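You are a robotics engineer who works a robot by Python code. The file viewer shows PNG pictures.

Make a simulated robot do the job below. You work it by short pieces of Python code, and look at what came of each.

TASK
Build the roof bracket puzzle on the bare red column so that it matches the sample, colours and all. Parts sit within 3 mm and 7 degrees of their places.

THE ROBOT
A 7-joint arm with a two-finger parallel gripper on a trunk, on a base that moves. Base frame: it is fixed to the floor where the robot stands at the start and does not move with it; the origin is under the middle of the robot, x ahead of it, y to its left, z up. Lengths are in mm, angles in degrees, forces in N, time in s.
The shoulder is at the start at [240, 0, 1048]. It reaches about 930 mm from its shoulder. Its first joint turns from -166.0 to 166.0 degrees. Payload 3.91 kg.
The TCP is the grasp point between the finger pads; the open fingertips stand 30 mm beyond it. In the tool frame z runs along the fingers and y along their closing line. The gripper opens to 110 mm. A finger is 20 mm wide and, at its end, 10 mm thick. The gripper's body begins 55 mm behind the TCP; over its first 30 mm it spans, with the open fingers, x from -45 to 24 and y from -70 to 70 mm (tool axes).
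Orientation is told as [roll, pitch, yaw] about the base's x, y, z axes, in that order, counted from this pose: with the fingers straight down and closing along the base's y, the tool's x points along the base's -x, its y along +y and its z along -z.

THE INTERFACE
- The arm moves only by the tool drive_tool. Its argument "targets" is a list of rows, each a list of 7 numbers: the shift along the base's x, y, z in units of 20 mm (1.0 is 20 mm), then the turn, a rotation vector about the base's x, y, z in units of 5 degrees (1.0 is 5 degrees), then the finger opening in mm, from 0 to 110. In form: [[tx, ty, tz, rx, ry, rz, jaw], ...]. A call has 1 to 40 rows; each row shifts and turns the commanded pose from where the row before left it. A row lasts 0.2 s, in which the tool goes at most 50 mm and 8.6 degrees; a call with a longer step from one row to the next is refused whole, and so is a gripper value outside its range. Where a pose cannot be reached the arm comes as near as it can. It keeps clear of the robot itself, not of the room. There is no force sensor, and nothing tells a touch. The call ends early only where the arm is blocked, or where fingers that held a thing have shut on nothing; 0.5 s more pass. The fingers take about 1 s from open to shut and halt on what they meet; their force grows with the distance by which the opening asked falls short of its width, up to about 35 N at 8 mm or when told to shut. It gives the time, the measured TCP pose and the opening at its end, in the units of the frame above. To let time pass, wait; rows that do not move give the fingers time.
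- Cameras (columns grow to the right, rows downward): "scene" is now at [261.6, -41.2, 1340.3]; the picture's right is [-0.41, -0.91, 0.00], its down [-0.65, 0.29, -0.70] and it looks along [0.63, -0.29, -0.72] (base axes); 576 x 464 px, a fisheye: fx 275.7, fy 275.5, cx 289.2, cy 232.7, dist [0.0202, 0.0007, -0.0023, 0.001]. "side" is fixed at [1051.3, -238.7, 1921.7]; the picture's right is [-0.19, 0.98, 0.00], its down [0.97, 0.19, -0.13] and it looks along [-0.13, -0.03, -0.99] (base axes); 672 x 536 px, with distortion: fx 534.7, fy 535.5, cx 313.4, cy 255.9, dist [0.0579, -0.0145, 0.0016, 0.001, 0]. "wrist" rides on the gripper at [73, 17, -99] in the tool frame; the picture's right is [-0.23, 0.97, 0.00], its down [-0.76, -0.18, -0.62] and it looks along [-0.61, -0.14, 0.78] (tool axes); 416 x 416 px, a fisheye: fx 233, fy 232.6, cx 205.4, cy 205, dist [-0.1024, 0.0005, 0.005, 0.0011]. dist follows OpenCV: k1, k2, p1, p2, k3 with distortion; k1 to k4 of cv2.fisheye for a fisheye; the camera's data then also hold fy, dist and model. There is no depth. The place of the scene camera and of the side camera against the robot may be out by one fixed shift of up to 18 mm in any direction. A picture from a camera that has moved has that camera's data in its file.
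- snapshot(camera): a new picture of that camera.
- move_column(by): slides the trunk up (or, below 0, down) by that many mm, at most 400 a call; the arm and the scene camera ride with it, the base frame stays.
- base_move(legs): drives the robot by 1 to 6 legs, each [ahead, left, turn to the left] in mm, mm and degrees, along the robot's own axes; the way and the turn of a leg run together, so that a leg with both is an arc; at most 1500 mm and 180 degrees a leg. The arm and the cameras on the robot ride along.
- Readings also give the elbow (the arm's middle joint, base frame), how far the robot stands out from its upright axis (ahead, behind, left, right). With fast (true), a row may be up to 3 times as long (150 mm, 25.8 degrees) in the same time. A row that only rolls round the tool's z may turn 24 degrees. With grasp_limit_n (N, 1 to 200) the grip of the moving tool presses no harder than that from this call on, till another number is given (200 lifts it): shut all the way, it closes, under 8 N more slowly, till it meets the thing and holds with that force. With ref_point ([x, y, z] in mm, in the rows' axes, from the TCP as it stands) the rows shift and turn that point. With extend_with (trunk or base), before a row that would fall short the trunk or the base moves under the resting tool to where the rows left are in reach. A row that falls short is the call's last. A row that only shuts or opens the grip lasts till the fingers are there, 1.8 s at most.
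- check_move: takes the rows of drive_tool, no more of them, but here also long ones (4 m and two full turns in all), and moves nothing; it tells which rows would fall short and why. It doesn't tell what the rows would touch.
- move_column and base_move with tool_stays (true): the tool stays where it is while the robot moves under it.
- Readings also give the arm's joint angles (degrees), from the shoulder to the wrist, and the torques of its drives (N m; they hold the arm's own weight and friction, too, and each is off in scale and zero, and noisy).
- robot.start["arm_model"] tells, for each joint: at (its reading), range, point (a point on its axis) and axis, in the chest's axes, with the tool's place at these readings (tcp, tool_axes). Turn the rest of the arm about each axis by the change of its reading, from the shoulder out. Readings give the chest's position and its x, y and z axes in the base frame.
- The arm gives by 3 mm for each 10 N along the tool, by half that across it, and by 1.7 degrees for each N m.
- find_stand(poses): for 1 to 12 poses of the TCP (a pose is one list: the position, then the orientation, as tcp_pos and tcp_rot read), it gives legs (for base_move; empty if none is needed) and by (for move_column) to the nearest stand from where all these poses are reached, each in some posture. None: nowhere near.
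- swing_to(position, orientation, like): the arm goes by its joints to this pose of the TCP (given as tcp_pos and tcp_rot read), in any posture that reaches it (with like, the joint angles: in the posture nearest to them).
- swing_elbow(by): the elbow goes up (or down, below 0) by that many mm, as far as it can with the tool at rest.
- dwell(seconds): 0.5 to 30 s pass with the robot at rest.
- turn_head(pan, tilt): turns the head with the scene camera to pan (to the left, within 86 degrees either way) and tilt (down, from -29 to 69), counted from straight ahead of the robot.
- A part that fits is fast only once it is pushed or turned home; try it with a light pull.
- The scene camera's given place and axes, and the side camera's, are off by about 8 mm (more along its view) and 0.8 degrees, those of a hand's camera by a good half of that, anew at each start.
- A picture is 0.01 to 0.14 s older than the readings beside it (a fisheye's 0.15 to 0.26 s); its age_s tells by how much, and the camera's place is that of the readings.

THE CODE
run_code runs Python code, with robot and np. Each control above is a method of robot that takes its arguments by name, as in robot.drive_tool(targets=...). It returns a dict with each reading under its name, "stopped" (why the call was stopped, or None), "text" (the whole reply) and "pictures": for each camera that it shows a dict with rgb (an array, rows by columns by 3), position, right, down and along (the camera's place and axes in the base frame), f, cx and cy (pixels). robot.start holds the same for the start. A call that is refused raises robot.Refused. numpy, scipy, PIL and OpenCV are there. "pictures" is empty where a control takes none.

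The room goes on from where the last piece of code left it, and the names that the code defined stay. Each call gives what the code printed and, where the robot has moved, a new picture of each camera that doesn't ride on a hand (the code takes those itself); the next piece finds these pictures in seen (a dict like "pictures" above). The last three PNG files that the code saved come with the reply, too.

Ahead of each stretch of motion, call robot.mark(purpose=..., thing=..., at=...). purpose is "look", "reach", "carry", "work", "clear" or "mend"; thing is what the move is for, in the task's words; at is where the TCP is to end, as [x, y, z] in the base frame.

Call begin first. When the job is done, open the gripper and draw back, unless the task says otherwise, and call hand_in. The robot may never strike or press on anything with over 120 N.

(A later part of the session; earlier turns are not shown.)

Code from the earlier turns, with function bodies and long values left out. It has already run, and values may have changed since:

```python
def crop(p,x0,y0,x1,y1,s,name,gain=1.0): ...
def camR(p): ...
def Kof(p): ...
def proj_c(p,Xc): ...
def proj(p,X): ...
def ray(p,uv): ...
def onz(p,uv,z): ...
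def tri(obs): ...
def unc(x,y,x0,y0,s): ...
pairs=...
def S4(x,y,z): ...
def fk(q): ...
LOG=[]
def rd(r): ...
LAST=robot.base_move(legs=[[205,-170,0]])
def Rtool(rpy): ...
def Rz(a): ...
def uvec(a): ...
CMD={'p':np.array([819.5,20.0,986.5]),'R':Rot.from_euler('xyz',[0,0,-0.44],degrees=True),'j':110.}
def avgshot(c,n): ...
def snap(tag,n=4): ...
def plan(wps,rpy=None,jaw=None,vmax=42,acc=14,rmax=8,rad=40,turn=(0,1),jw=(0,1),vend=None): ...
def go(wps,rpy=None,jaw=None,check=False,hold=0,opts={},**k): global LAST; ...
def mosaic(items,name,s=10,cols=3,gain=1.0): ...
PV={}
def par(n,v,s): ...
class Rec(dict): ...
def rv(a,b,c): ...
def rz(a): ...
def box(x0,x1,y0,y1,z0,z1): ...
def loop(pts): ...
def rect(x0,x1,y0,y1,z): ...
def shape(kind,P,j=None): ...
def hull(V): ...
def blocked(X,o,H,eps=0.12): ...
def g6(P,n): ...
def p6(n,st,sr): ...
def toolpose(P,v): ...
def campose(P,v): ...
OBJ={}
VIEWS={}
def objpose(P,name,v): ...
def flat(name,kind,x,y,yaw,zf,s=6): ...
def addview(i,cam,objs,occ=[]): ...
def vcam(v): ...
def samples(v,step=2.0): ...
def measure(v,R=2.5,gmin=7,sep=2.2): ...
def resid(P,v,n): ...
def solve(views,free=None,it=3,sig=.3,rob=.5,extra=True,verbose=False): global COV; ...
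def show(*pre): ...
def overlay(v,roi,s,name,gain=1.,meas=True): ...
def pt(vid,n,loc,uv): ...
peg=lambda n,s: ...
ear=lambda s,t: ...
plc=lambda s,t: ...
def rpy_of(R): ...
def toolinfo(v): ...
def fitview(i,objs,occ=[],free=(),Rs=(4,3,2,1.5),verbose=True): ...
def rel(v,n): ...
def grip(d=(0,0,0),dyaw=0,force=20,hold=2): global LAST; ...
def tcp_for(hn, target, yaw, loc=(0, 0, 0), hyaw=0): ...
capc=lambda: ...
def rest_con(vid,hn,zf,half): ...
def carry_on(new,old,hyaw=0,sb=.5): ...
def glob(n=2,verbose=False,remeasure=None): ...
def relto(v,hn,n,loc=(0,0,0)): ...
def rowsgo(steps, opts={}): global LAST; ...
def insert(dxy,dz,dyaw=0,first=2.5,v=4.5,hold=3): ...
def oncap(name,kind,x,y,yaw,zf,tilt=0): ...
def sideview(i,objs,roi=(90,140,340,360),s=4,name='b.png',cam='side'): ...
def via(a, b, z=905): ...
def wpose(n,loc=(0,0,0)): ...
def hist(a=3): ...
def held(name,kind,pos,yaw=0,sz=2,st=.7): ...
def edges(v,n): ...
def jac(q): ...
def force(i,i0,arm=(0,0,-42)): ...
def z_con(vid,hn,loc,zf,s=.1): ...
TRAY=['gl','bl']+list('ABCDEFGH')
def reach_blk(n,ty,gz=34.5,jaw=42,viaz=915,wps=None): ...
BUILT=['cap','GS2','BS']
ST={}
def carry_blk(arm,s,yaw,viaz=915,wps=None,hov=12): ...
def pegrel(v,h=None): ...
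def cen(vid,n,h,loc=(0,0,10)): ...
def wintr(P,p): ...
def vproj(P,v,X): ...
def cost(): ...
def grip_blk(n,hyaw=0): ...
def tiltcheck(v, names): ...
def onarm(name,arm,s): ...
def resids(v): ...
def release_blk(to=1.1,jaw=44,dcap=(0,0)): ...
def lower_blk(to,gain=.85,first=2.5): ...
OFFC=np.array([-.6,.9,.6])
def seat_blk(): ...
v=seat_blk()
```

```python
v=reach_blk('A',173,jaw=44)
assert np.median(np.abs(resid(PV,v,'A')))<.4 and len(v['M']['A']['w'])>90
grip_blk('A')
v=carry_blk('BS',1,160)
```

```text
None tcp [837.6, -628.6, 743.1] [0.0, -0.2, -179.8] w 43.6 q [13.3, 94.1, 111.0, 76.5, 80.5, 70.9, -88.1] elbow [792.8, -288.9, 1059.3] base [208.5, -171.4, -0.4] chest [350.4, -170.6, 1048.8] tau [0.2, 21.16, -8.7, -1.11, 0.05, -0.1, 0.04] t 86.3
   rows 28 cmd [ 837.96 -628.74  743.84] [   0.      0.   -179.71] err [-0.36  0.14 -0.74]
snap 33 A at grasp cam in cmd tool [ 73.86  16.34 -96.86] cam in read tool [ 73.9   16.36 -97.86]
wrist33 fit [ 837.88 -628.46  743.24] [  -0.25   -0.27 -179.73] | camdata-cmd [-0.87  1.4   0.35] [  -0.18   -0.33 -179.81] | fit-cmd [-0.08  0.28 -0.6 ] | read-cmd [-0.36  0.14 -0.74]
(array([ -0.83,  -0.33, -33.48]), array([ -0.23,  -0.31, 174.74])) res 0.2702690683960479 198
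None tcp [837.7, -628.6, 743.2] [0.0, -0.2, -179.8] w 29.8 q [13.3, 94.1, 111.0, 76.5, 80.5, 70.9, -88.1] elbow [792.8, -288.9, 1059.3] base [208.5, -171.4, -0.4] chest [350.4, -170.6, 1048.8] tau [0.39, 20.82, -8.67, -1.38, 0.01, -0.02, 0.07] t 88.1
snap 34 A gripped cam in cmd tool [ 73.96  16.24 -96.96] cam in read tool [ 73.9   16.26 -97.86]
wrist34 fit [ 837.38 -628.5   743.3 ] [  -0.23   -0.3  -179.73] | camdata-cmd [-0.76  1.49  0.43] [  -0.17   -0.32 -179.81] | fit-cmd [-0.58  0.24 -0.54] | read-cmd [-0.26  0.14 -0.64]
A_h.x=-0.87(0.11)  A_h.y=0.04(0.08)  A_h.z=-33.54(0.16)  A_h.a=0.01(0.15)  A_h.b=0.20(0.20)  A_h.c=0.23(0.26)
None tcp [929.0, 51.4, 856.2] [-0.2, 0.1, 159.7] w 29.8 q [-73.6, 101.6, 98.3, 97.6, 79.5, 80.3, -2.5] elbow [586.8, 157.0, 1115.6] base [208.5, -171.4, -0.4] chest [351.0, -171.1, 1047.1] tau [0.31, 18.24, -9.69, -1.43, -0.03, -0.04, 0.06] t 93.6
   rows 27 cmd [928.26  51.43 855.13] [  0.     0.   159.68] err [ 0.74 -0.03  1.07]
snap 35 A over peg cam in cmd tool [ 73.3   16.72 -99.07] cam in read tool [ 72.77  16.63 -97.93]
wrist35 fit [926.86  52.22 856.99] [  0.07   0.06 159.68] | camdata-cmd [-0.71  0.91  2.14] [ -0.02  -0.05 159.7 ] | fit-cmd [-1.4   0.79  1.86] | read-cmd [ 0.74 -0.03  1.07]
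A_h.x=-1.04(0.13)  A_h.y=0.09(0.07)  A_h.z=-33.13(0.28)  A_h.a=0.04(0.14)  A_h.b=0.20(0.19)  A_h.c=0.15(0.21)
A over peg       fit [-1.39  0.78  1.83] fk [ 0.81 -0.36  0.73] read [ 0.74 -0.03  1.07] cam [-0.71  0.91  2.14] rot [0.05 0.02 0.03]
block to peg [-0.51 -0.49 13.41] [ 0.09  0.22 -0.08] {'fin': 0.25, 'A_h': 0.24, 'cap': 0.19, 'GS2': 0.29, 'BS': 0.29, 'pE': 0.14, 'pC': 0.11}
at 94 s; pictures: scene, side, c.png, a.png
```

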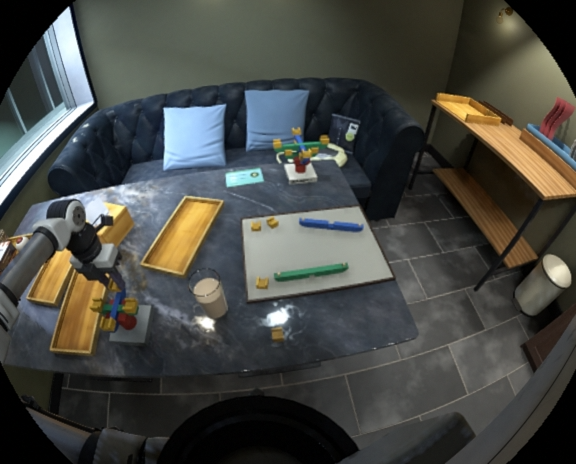

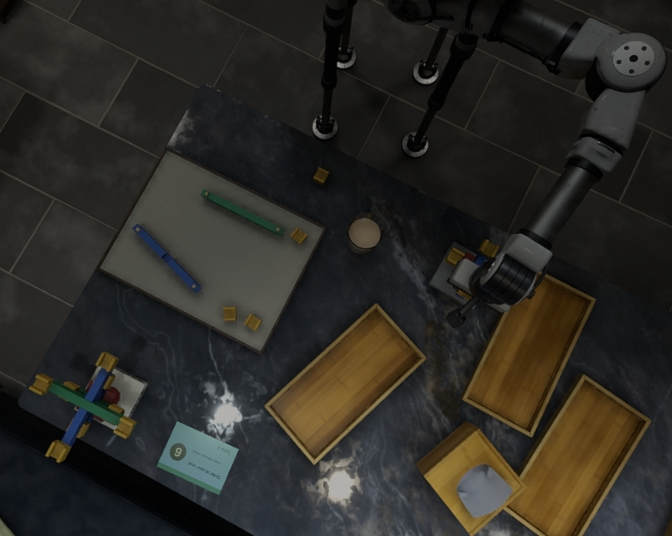

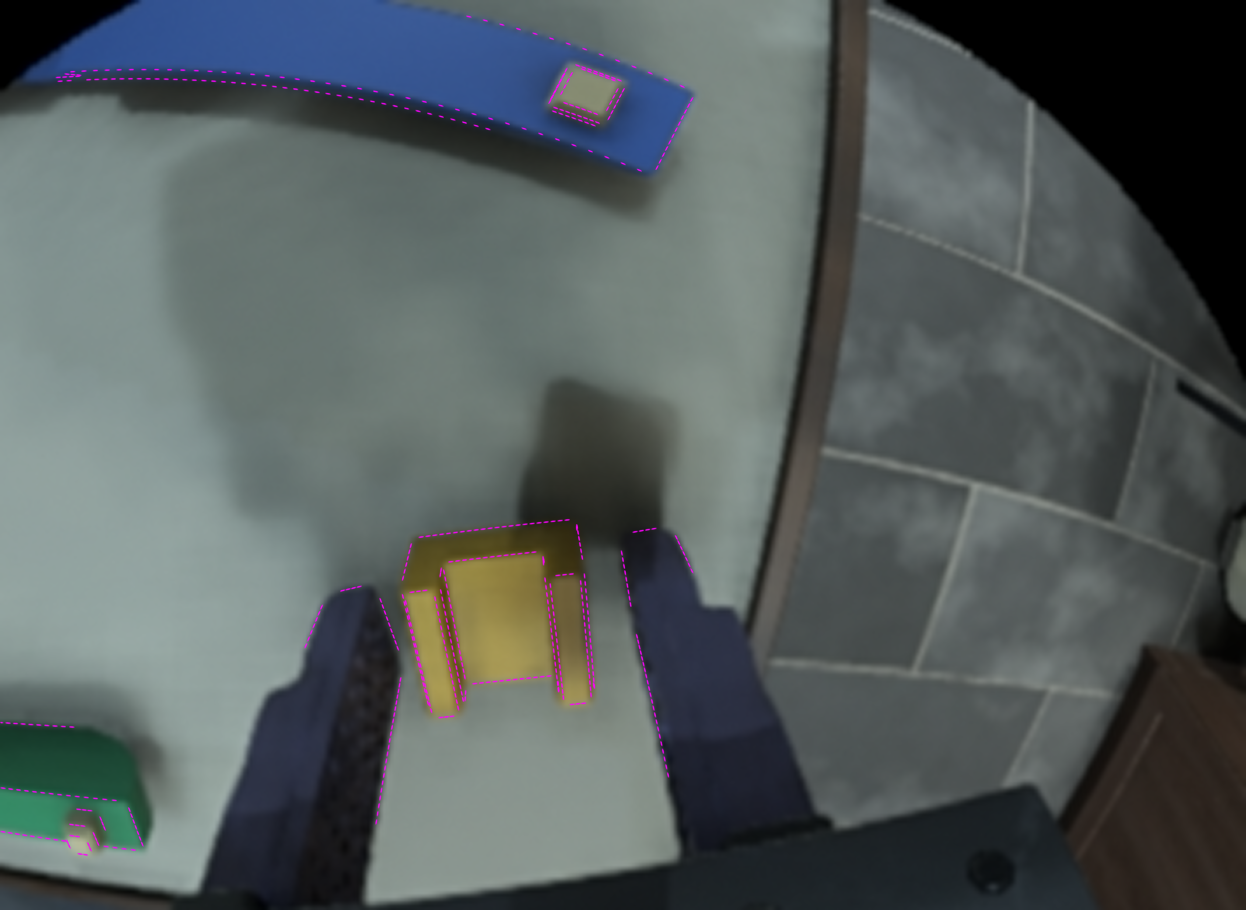

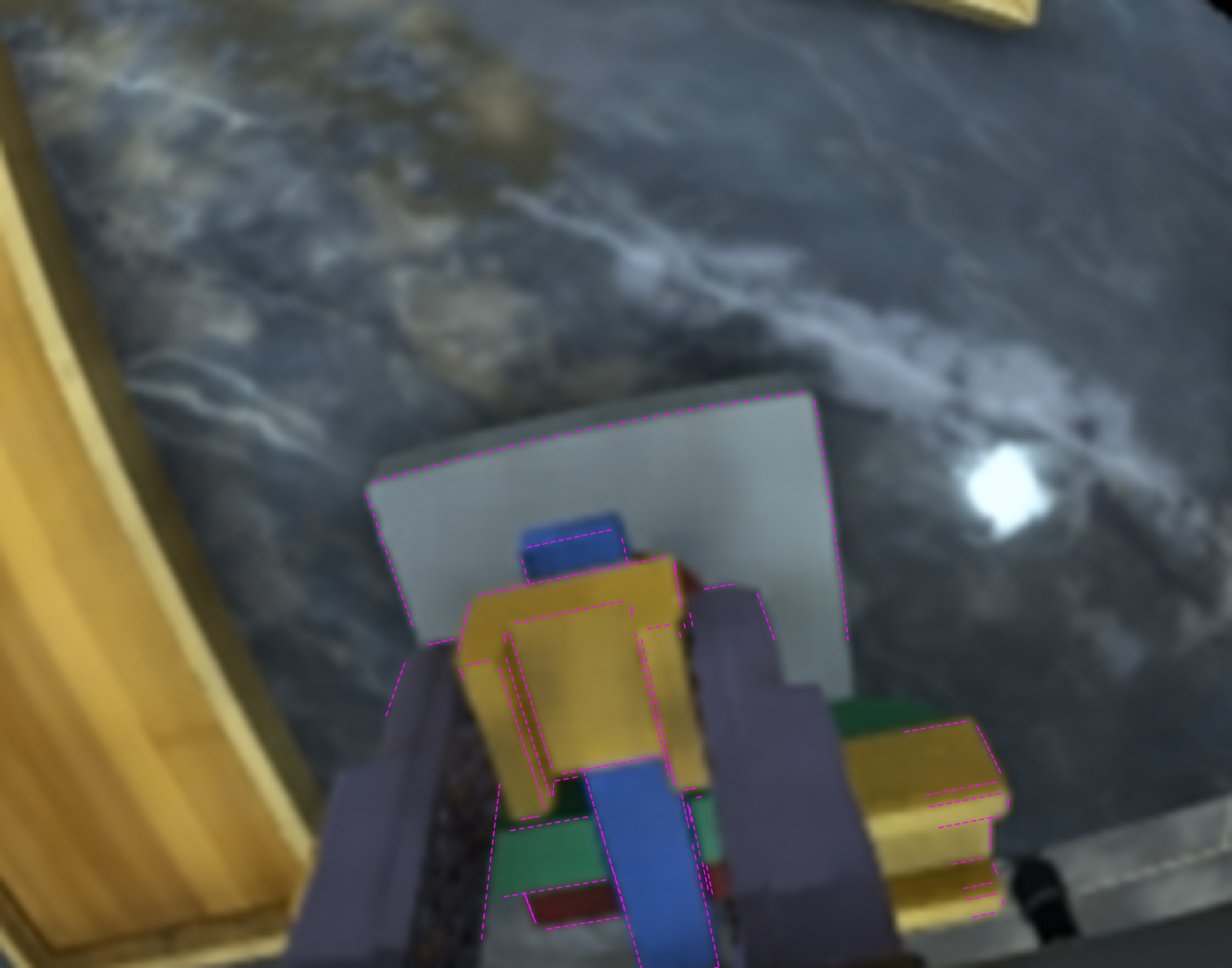

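```python
v=seat_blk()
```

```text
None tcp [929.6, 50.5, 846.6] [-0.2, 0.1, 159.7] w 29.8 q [-73.3, 100.9, 99.1, 97.6, 80.3, 79.6, -2.7] elbow [587.9, 158.7, 1108.6] base [208.5, -171.4, -0.4] chest [351.0, -171.1, 1047.1] tau [0.64, 17.65, -9.61, -1.11, -0.18, -0.06, 0.06] t 95.3
   cmd [928.81  51.67 845.53] 159.68355522325623 err [ 0.79 -1.17  1.07]
snap 36 A lowered cam in cmd tool [ 72.54  18.54 -99.07] cam in read tool [ 71.56  17.39 -97.94]
wrist36 fit [927.66  51.34 847.69] [ -0.09  -0.05 159.75] | camdata-cmd [-1.95 -0.35  2.15] [ -0.13  -0.03 159.67] | fit-cmd [-1.15 -0.33  2.17] | read-cmd [ 0.79 -1.17  1.07]
block to peg [ 0.49 -0.94  4.14] [-0.06  0.16 -0.04] {'fin': 0.21, 'A_h': 0.23, 'cap': 0.16, 'GS2': 0.23, 'BS': 0.19, 'pE': 0.25}
force [-0.11  0.7   0.7 ]
Traceback (most recent call last):
  File "code47", line 2, in <module>
    v=seat_blk()
  File "code45", line 4, in seat_blk
    assert np.abs(ST['r'][:2]).max()<.9 and ST['r'][2]<5.2 and abs(ST['F'][2])<2 and rs[ST['arm']]<.45 and rs[ST['h']]<.45 and rs.get('cap',0)<.45
           ^^^^^^^^^^^^^^^^^^^^^^^^^^^^^^^^^^^^^^^^^^^^^^^^^^^^^^^^^^^^^^^^^^^^^^^^^^^^^^^^^^^^^^^^^^^^^^^^^^^^^^^^^^^^^^^^^^^^^^^^^^^^^^^^^^^^^^^
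AssertionError
at 95 s; pictures: scene, side, b.png
```

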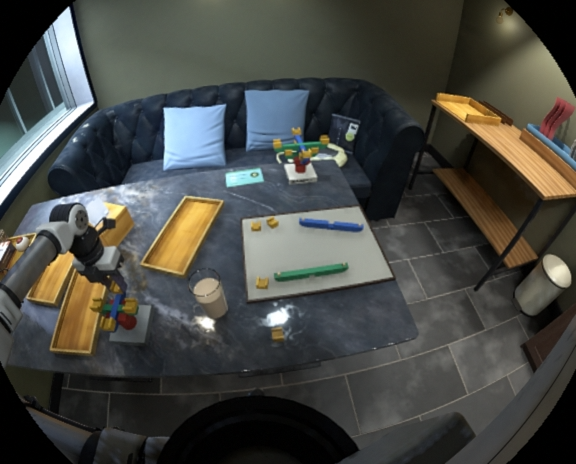

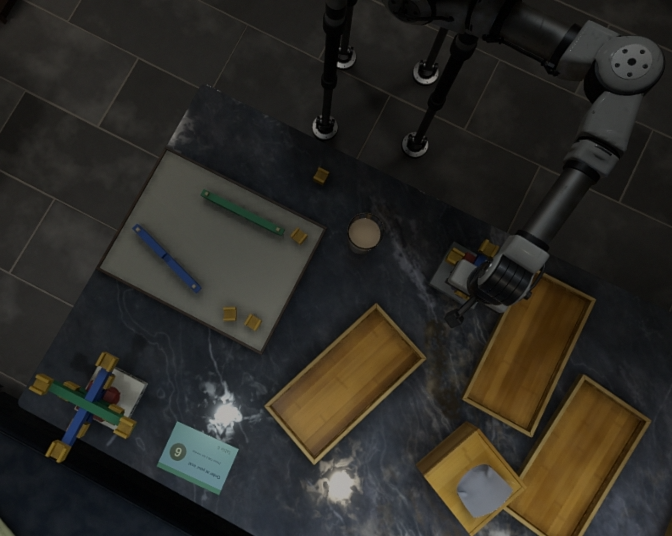

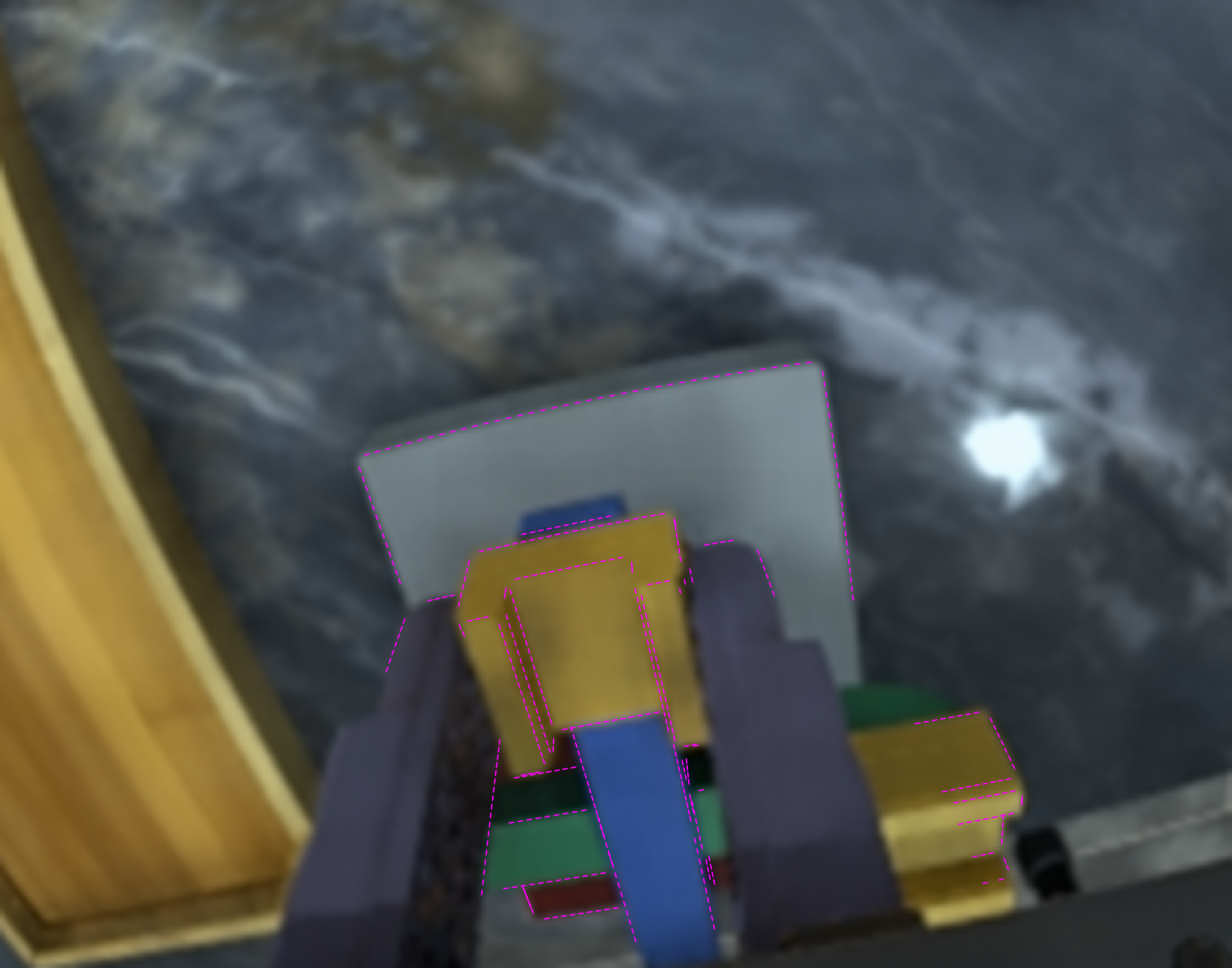

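```python
v=release_blk(dcap=(-.3,.9))
```

```text
None tcp [928.4, 52.8, 843.3] [0.0, 0.0, 159.8] w 29.8 q [-73.3, 100.7, 99.4, 97.4, 80.5, 79.5, -2.5] elbow [588.1, 157.8, 1111.7] base [208.5, -171.4, -0.4] chest [351.0, -171.2, 1047.2] tau [0.71, 18.03, -9.16, -1.51, -0.05, -0.06, 0.08] t 96.0
   cmd [928.83  52.62 842.49] 159.68355522325623 err [-0.43  0.18  0.81]
None tcp [928.4, 52.9, 843.3] [-0.1, -0.1, 159.8] w 43.7 q [-73.3, 100.7, 99.4, 97.4, 80.5, 79.4, -2.5] elbow [588.1, 157.8, 1111.7] base [208.5, -171.4, -0.4] chest [351.0, -171.1, 1047.1] tau [0.31, 17.76, -9.67, -1.32, 0.0, -0.09, 0.07] t 96.8
   cmd [928.83  52.62 842.49] 159.68355522325623 err [-0.43  0.28  0.81]
snap 37 A released cam in cmd tool [ 71.71  16.66 -99.91] cam in read tool [ 72.01  16.74 -99.26]
wrist37 fit [927.27  52.57 844.25] [ -0.18   0.02 159.75] | camdata-cmd [-2.24  1.53  3.02] [ -0.03  -0.08 159.71] | fit-cmd [-1.56 -0.05  1.76] | read-cmd [-0.43  0.28  0.81]
pA.x=-0.31(0.10)  pA.y=-0.00(0.10)  pA.c=0.32(0.25)
{'cap': 0.24, 'GS2': 0.23, 'BS': 0.18, 'pB': 0.28, 'pE': 0.14, 'pA': 0.18}
  moved? pA [ 0.18 -0.15  0.34 -0.31  0.09  0.21]
at 97 s; pictures: scene, side, b.png
```

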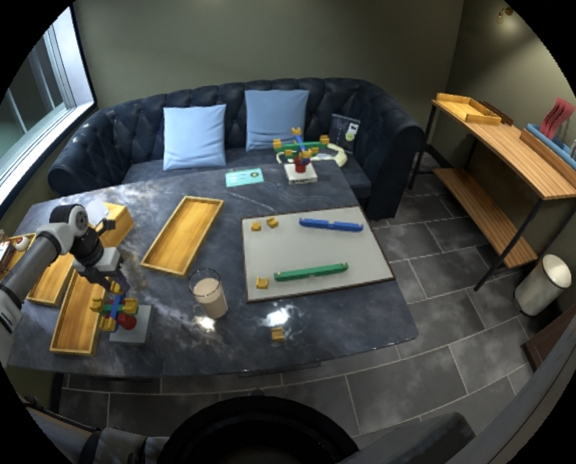

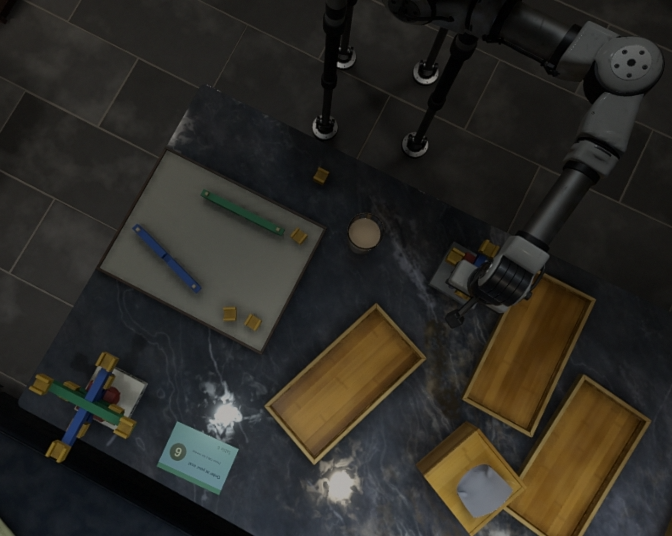

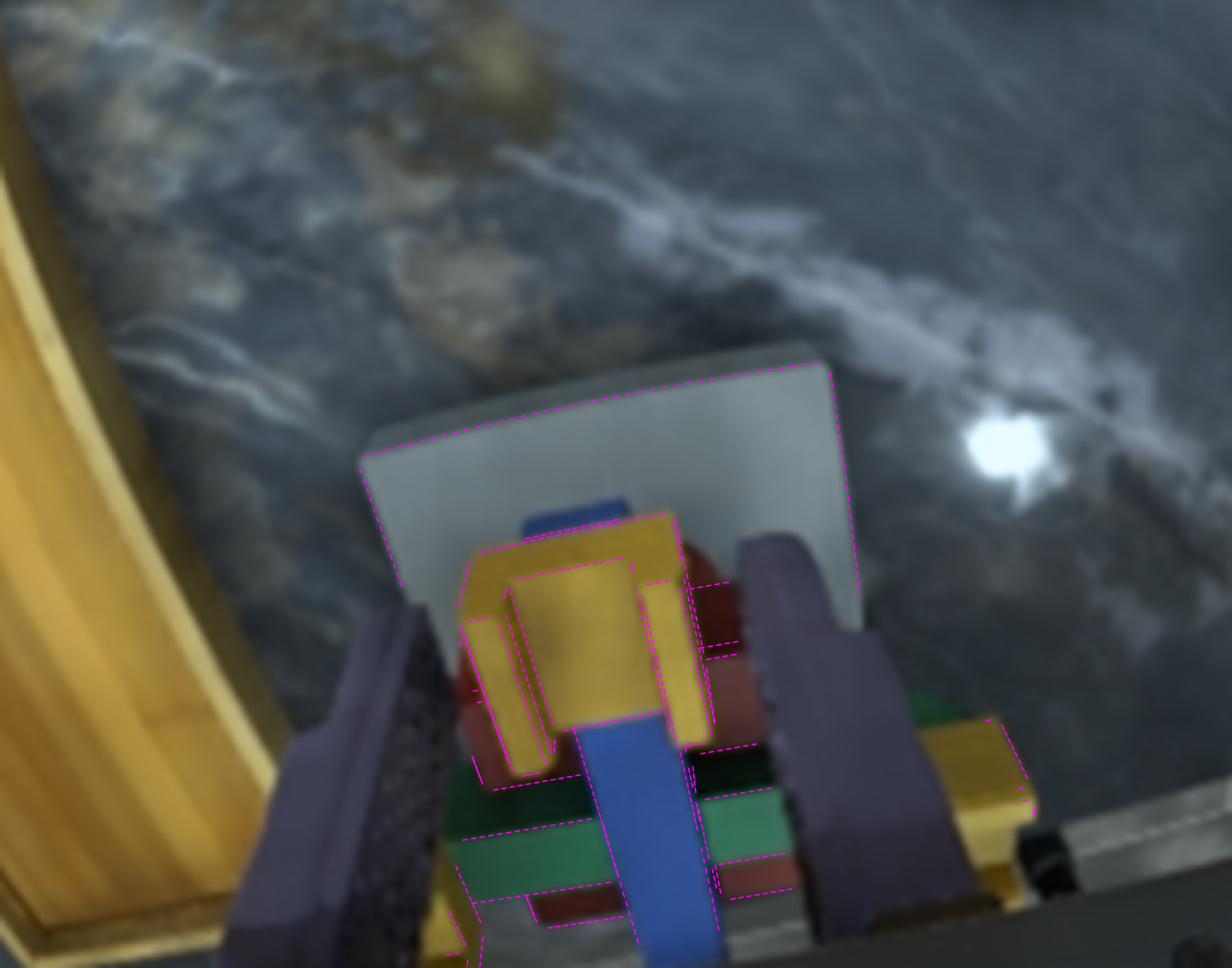

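```python
glob(1)
sdc=vcam(VIEWS['side1']); scc=vcam(VIEWS['scene0'])
pts=np.array([tri([(scc,pairs[k][0]),(sdc,pairs[k][1])])[0] for k in('s_l','s_r','s_f','s_n')]); print(pts)
c=pts.mean(0); L1=PV['ah']+PV['sk']; L2=2*L1+PV['bf']+PV['skb']
par('S.x',c[0],5);par('S.y',c[1],5);par('S.z',c[2]-L2-17,5);par('S.c',-15.5,3)
SOBJ=[]
def sobj(n,kind,loc,yaw):
    OBJ[n]=(kind,lambda P,v:(rz(P['S.c']+yaw),np.array([P['S.x'],P['S.y'],P['S.z']])+rz(P['S.c'])@np.array(loc,float))); SOBJ.append(n)
sobj('s_cap','cap',(0,0,0),0); sobj('s_gs','gs',(0,0,L1),90); sobj('s_bs','bs',(0,0,L1),0); sobj('s_gl','gl',(0,0,L2),90); sobj('s_bl','bl',(0,0,L2),0)
for s in(1,-1):
    for r_,z in((50,L1),(90,L2)): sobj('s_x%d'%(s*r_),'blk',(s*r_,0,z+.5),0); sobj('s_y%d'%(s*r_),'blk',(0,s*r_,z+.5),90)
us=[]
for k in('side1','scene1'):
    u=dict(VIEWS[k]); u.update(objs=SOBJ,M={}); us.append(u)
for R in(2.5,2,1.5,1.5):
    for u in us: measure(u,R,gmin=5)
    solve(us,free=lambda k:k.startswith('S.'),extra=False)
show('S.','cap.'); print(PV['zc'])
overlay(us[0],(20,335,170,475),7,'a.png',1.8,False); overlay(us[1],(262,118,342,190),13,'b.png',1.2,False)
sideview(len(LOG)-1,TRAY,name='c.png')
```

```text
[[1309.57 -544.84  866.07]
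 [1262.81 -717.82  868.06]
 [1375.53 -656.85  861.34]
 [1199.3  -608.45  865.54]]
S.x=1287.45(0.09)  S.y=-632.98(0.13)  S.z=786.41(0.31)  S.c=-15.13(0.04)
cap.x=882.22(0.00)  cap.y=69.25(0.00)  cap.c=-20.06(0.00)
786.8185826502959
at 97 s; pictures: a.png, b.png, c.png
```

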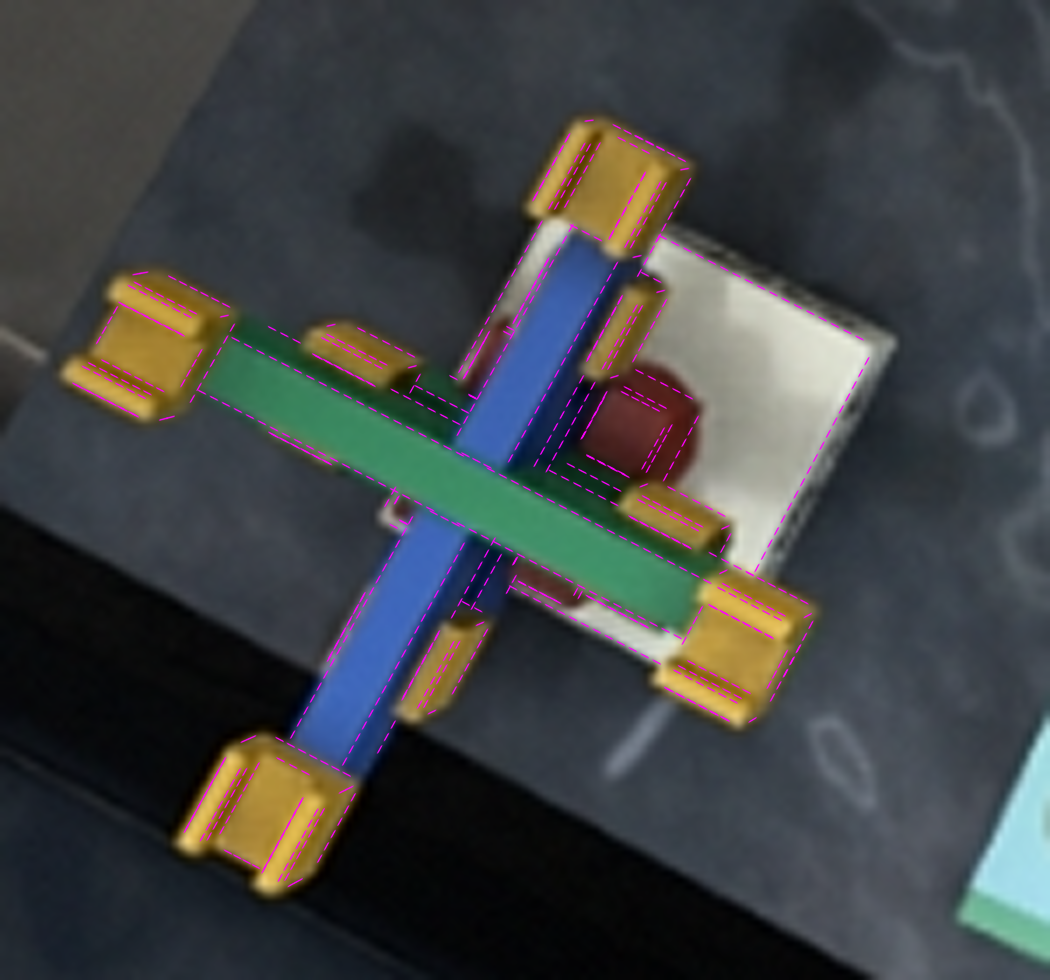

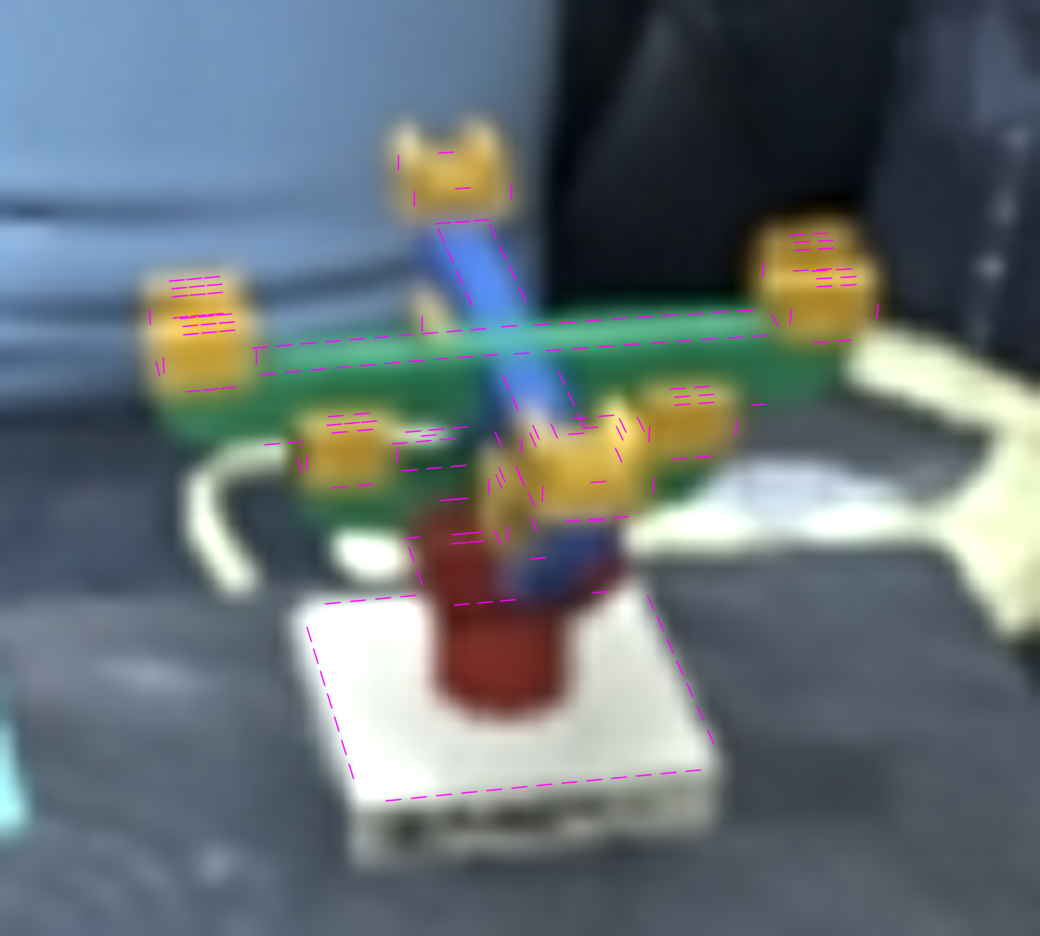

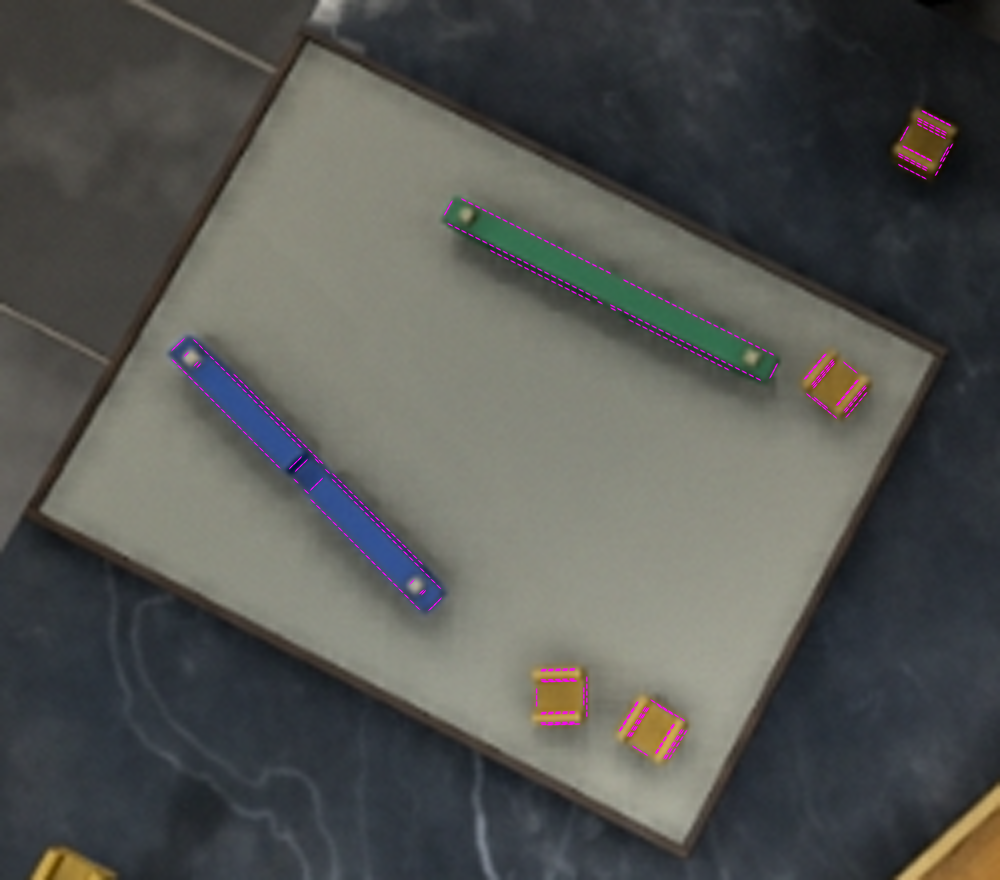

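```python
OFF=np.array([.3,.4,.1])
def reach_arm(n,off,viaz=915,up=60):
    c,a=wpose(n); g=c+off*uvec(a)+[0,0,16]; G=g-OFF
    robot.mark(purpose='reach',thing=NAME[n],at=list(g))
    go([CMD['p']+[0,0,up],via(CMD['p'],G,viaz),G+[0,0,105],G],[0,0,a+.05],34,rad=55,turn=(.12,.8),jw=(.2,.7),hold=3)
    e=snap(n+' at grasp',6)
    v=fitview(len(LOG)-1,['fin']+TRAY,verbose=False); print(rel(v,n),resids(v))
    overlay(v,(60,0,416,260),3.5,'c.png',meas=False); return v
NAME={'bl':'long blue arm of the puzzle','gl':'long green arm of the puzzle'}
v=reach_arm('bl',20.5)
```

```text
None tcp [986.5, -566.2, 751.8] [0.2, -0.3, 57.1] w 33.8 q [9.2, 86.8, 101.0, 54.3, 86.3, 79.4, 59.1] elbow [797.6, -266.5, 1020.2] base [208.5, -171.4, -0.4] chest [351.0, -171.1, 1047.1] tau [0.19, 22.88, -7.5, -0.26, 0.01, -0.09, 0.1] t 102.3
   rows 27 cmd [ 986.24 -566.05  749.16] [ 0.   0.  56.7] err [ 0.26 -0.15  2.64]
snap 38 bl at grasp cam in cmd tool [ 75.86  16.51 -98.94] cam in read tool [ 75.26  17.66 -96.63]
wrist38 fit [ 985.04 -566.8   752.1 ] [-0.01 -0.25 56.94] | camdata-cmd [-0.43 -1.02  2.28] [ 0.08 -0.28 57.05] | fit-cmd [-1.21 -0.75  2.94] | read-cmd [ 0.26 -0.15  2.64]
(array([-18.8 ,  -0.53, -18.76]), array([ 0.01,  0.25, -0.28])) {'fin': 0.33, 'gl': 0.13, 'bl': 0.18}
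at 102 s; pictures: scene, side, c.png
```

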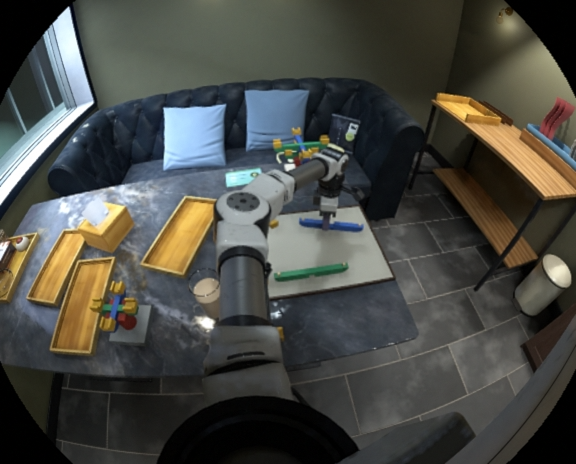

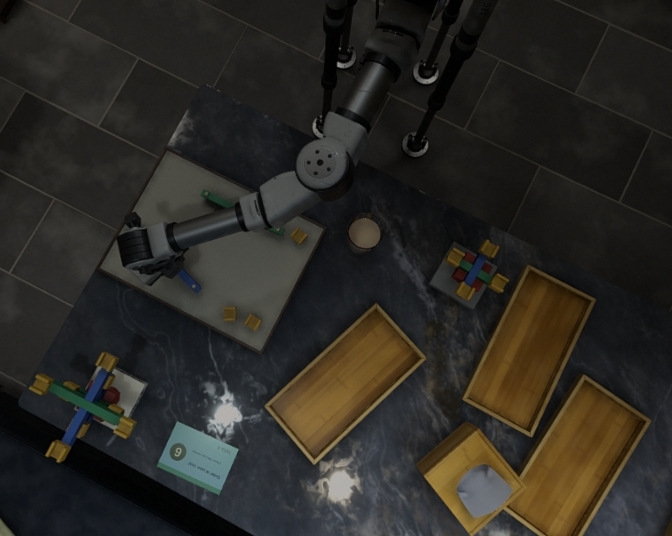

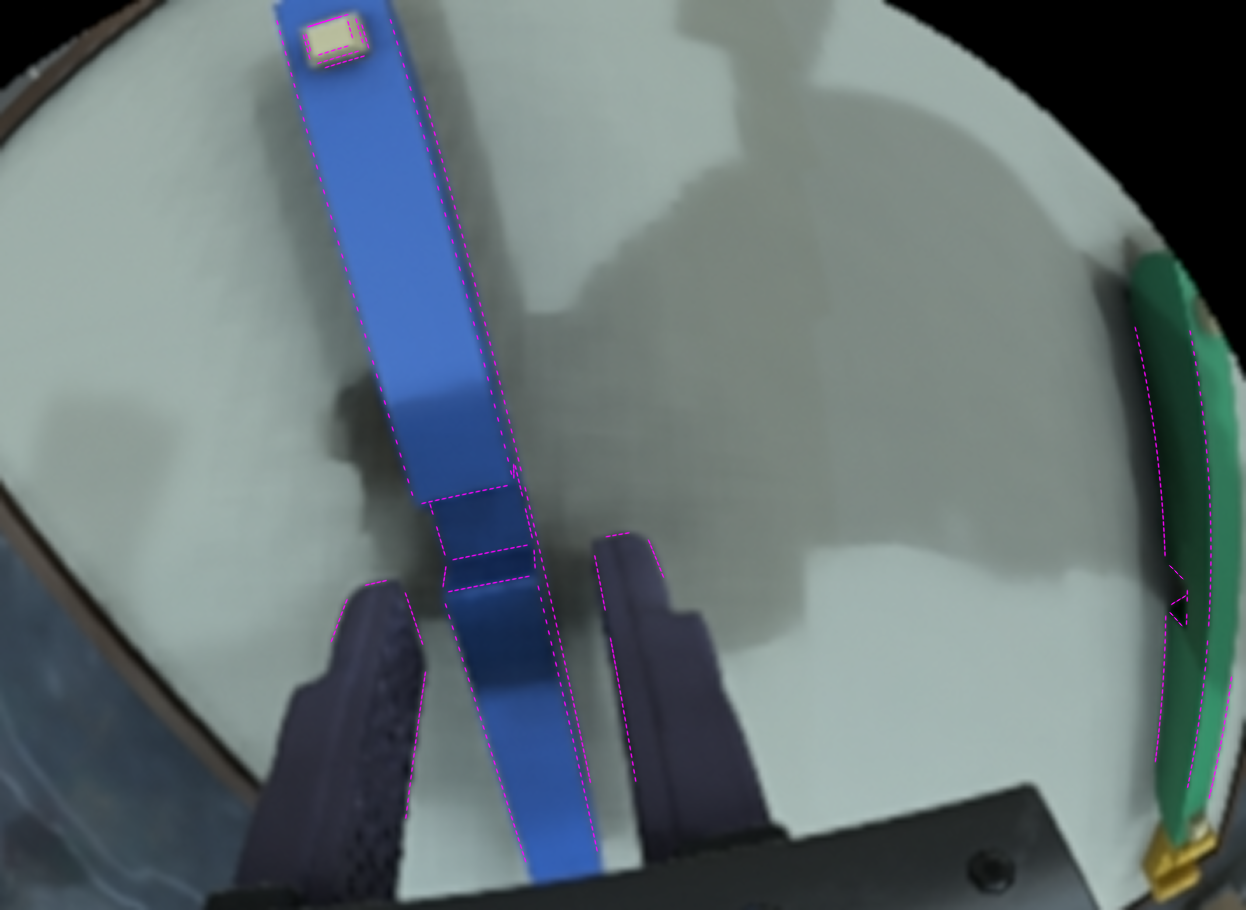

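```python
def grip_arm(n):
    v=VIEWS['wrist%d'%(len(LOG)-1)]; r,a=rel(v,n)
    grip(force=28); e=snap(n+' gripped',6); TRAY.remove(n); i=len(LOG)-1; h=n+'h'
    held(h,n,r*[1,0,1]); rest_con('wrist%d'%i,h,lambda P:P['zt']+P['ah'],70)
    v=fitview(i,['fin',h]+TRAY,free=[h+'.'],verbose=False); show(h+'.')
    assert 13.5<LAST['grip_width']<16.5
Z2=lambda P:2*(P['ah']+P['sk'])+P['bf']+P['skb']
def incap(n): return relto(None,n,'cap')[0]
def crosspt():
    a,c,b,e_=[incap(n) for n in('pA','pC','pB','pE')]
    return np.array([(b[0]+e_[0])/2,(a[1]+c[1])/2,Z2(PV)]),np.degrees(np.arctan2(a[1]-c[1],a[0]-c[0])),np.degrees(np.arctan2(b[1]-e_[1],b[0]-e_[0]))
grip_arm('bl')
X,ab,ag=crosspt(); print(X,ab,ag)
T,ty=tcp_for('blh',capc()+rz(PV['cap.c'])@X,PV['cap.c']+180+ab); H=T+[0,0,15]-OFFC
robot.mark(purpose='carry',thing=NAME['bl'],at=list(T))
go([CMD['p']+[0,0,130],via(CMD['p'],H,935),H+[0,0,55],H],[0,0,ty],rad=60,turn=(.15,.85),hold=3)
e=snap('bl over blocks',8); i=len(LOG)-1; ST['i0']=i
carry_on('blh2','blh')
v=fitview(i,['fin','blh2']+BUILT,Rs=(5,4,3,2,1.5),verbose=False); glob(2,remeasure=[v]); show('blh','p'); hist(i); print(resids(v))
X,ab,ag=crosspt(); r,a=relto(v,'blh2','cap'); print(X,ab,ag,'rel',r-X,a)
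overlay(v,(50,0,370,260),3.8,'a.png',meas=False); crop(e['wrist'],50,0,370,260,3.8,'b.png')
```

```text
None tcp [986.5, -566.2, 751.8] [0.0, -0.2, 56.7] w 15.0 q [9.2, 86.8, 100.9, 54.3, 86.3, 79.4, 59.3] elbow [797.6, -266.5, 1020.2] base [208.5, -171.4, -0.4] chest [351.0, -171.1, 1047.1] tau [0.43, 22.9, -7.64, -0.64, -0.04, -0.03, 0.06] t 103.9
snap 39 bl gripped cam in cmd tool [ 75.58  16.81 -98.34] cam in read tool [ 75.27  17.1  -95.96]
wrist39 fit [ 986.03 -566.76  752.08] [ 0.12 -0.24 56.79] | camdata-cmd [-0.35 -0.86  1.65] [ 0.11 -0.26 56.8 ] | fit-cmd [-0.21 -0.7   2.92] | read-cmd [ 0.26 -0.15  2.64]
blh.x=-19.83(0.06)  blh.y=-0.10(0.06)  blh.z=-18.77(0.12)  blh.a=-0.04(0.14)  blh.b=0.23(0.12)  blh.c=0.01(0.05)
[-0.17 -0.39 59.87] 0.12387761061147172 89.85703627829365
None tcp [864.3, 74.4, 881.3] [0.1, 0.1, 159.8] w 15.0 q [-85.0, 103.0, 94.0, 107.5, 78.6, 82.3, -1.6] elbow [516.3, 176.7, 1122.7] base [208.5, -171.4, -0.4] chest [351.1, -171.1, 1047.3] tau [0.37, 16.34, -9.7, -1.68, -0.03, -0.03, 0.06] t 109.4
   rows 27 cmd [863.85  74.71 879.85] [  0.     0.   160.05] err [ 0.45 -0.31  1.45]
snap 40 bl over blocks cam in cmd tool [ 72.33  17.69 -98.05] cam in read tool [ 72.04  17.41 -96.44]
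wrist40 fit [862.09  74.34 881.02] [ -0.02   0.13 159.77] | camdata-cmd [-1.73  0.45  1.02] [  0.08   0.   159.78] | fit-cmd [-1.76 -0.36  1.17] | read-cmd [ 0.45 -0.31  1.45]
blh.x=-19.84(0.10)  blh.y=-0.11(0.06)  blh.z=-18.60(0.26)  blh.a=-0.05(0.13)  blh.b=0.19(0.12)  blh.c=0.01(0.06)  blh2.x=-19.92(0.11)  blh2.y=-0.18(0.06)  blh2.z=-18.57(0.26)  blh2.a=-0.08(0.12)  blh2.b=0.08(0.21)  blh2.c=-0.00(0.06)
pxs=50.03(0.04)  pxl=89.98(0.07)  pw=6.01(0.03)  ph=7.35(0.04)  plw=109.57(0.11)  plz=60.03(0.16)  pb=7.75(0.03)  pc=4.86(0.05)  pB.x=-0.40(0.06)  pB.y=-0.39(0.05)  pB.c=-0.37(0.13)  pE.x=0.22(0.05)  pE.y=-0.22(0.05)  pE.c=0.25(0.12)  pC.x=0.25(0.08)  pC.y=-0.23(0.07)  pC.c=0.08(0.21)  pA.x=-0.31(0.09)  pA.y=0.03(0.09)  pA.c=0.32(0.23)
bl over blocks   fit [-1.73 -0.28  1.12] fk [ 0.84 -1.    0.22] read [ 0.45 -0.31  1.45] cam [-1.73  0.45  1.02] rot [ 0.    0.1  -0.27]
{'fin': 0.4, 'blh2': 0.19, 'cap': 0.22, 'GS2': 0.17, 'BS': 0.58, 'pB': 0.18, 'pE': 0.2, 'pA': 0.18}
[-0.15 -0.35 59.83] 0.1620950207973427 89.88085010341157 rel [-0.54 -1.59 15.66] [ -0.07   0.17 179.86]
at 109 s; pictures: scene, side, a.png, b.png
```

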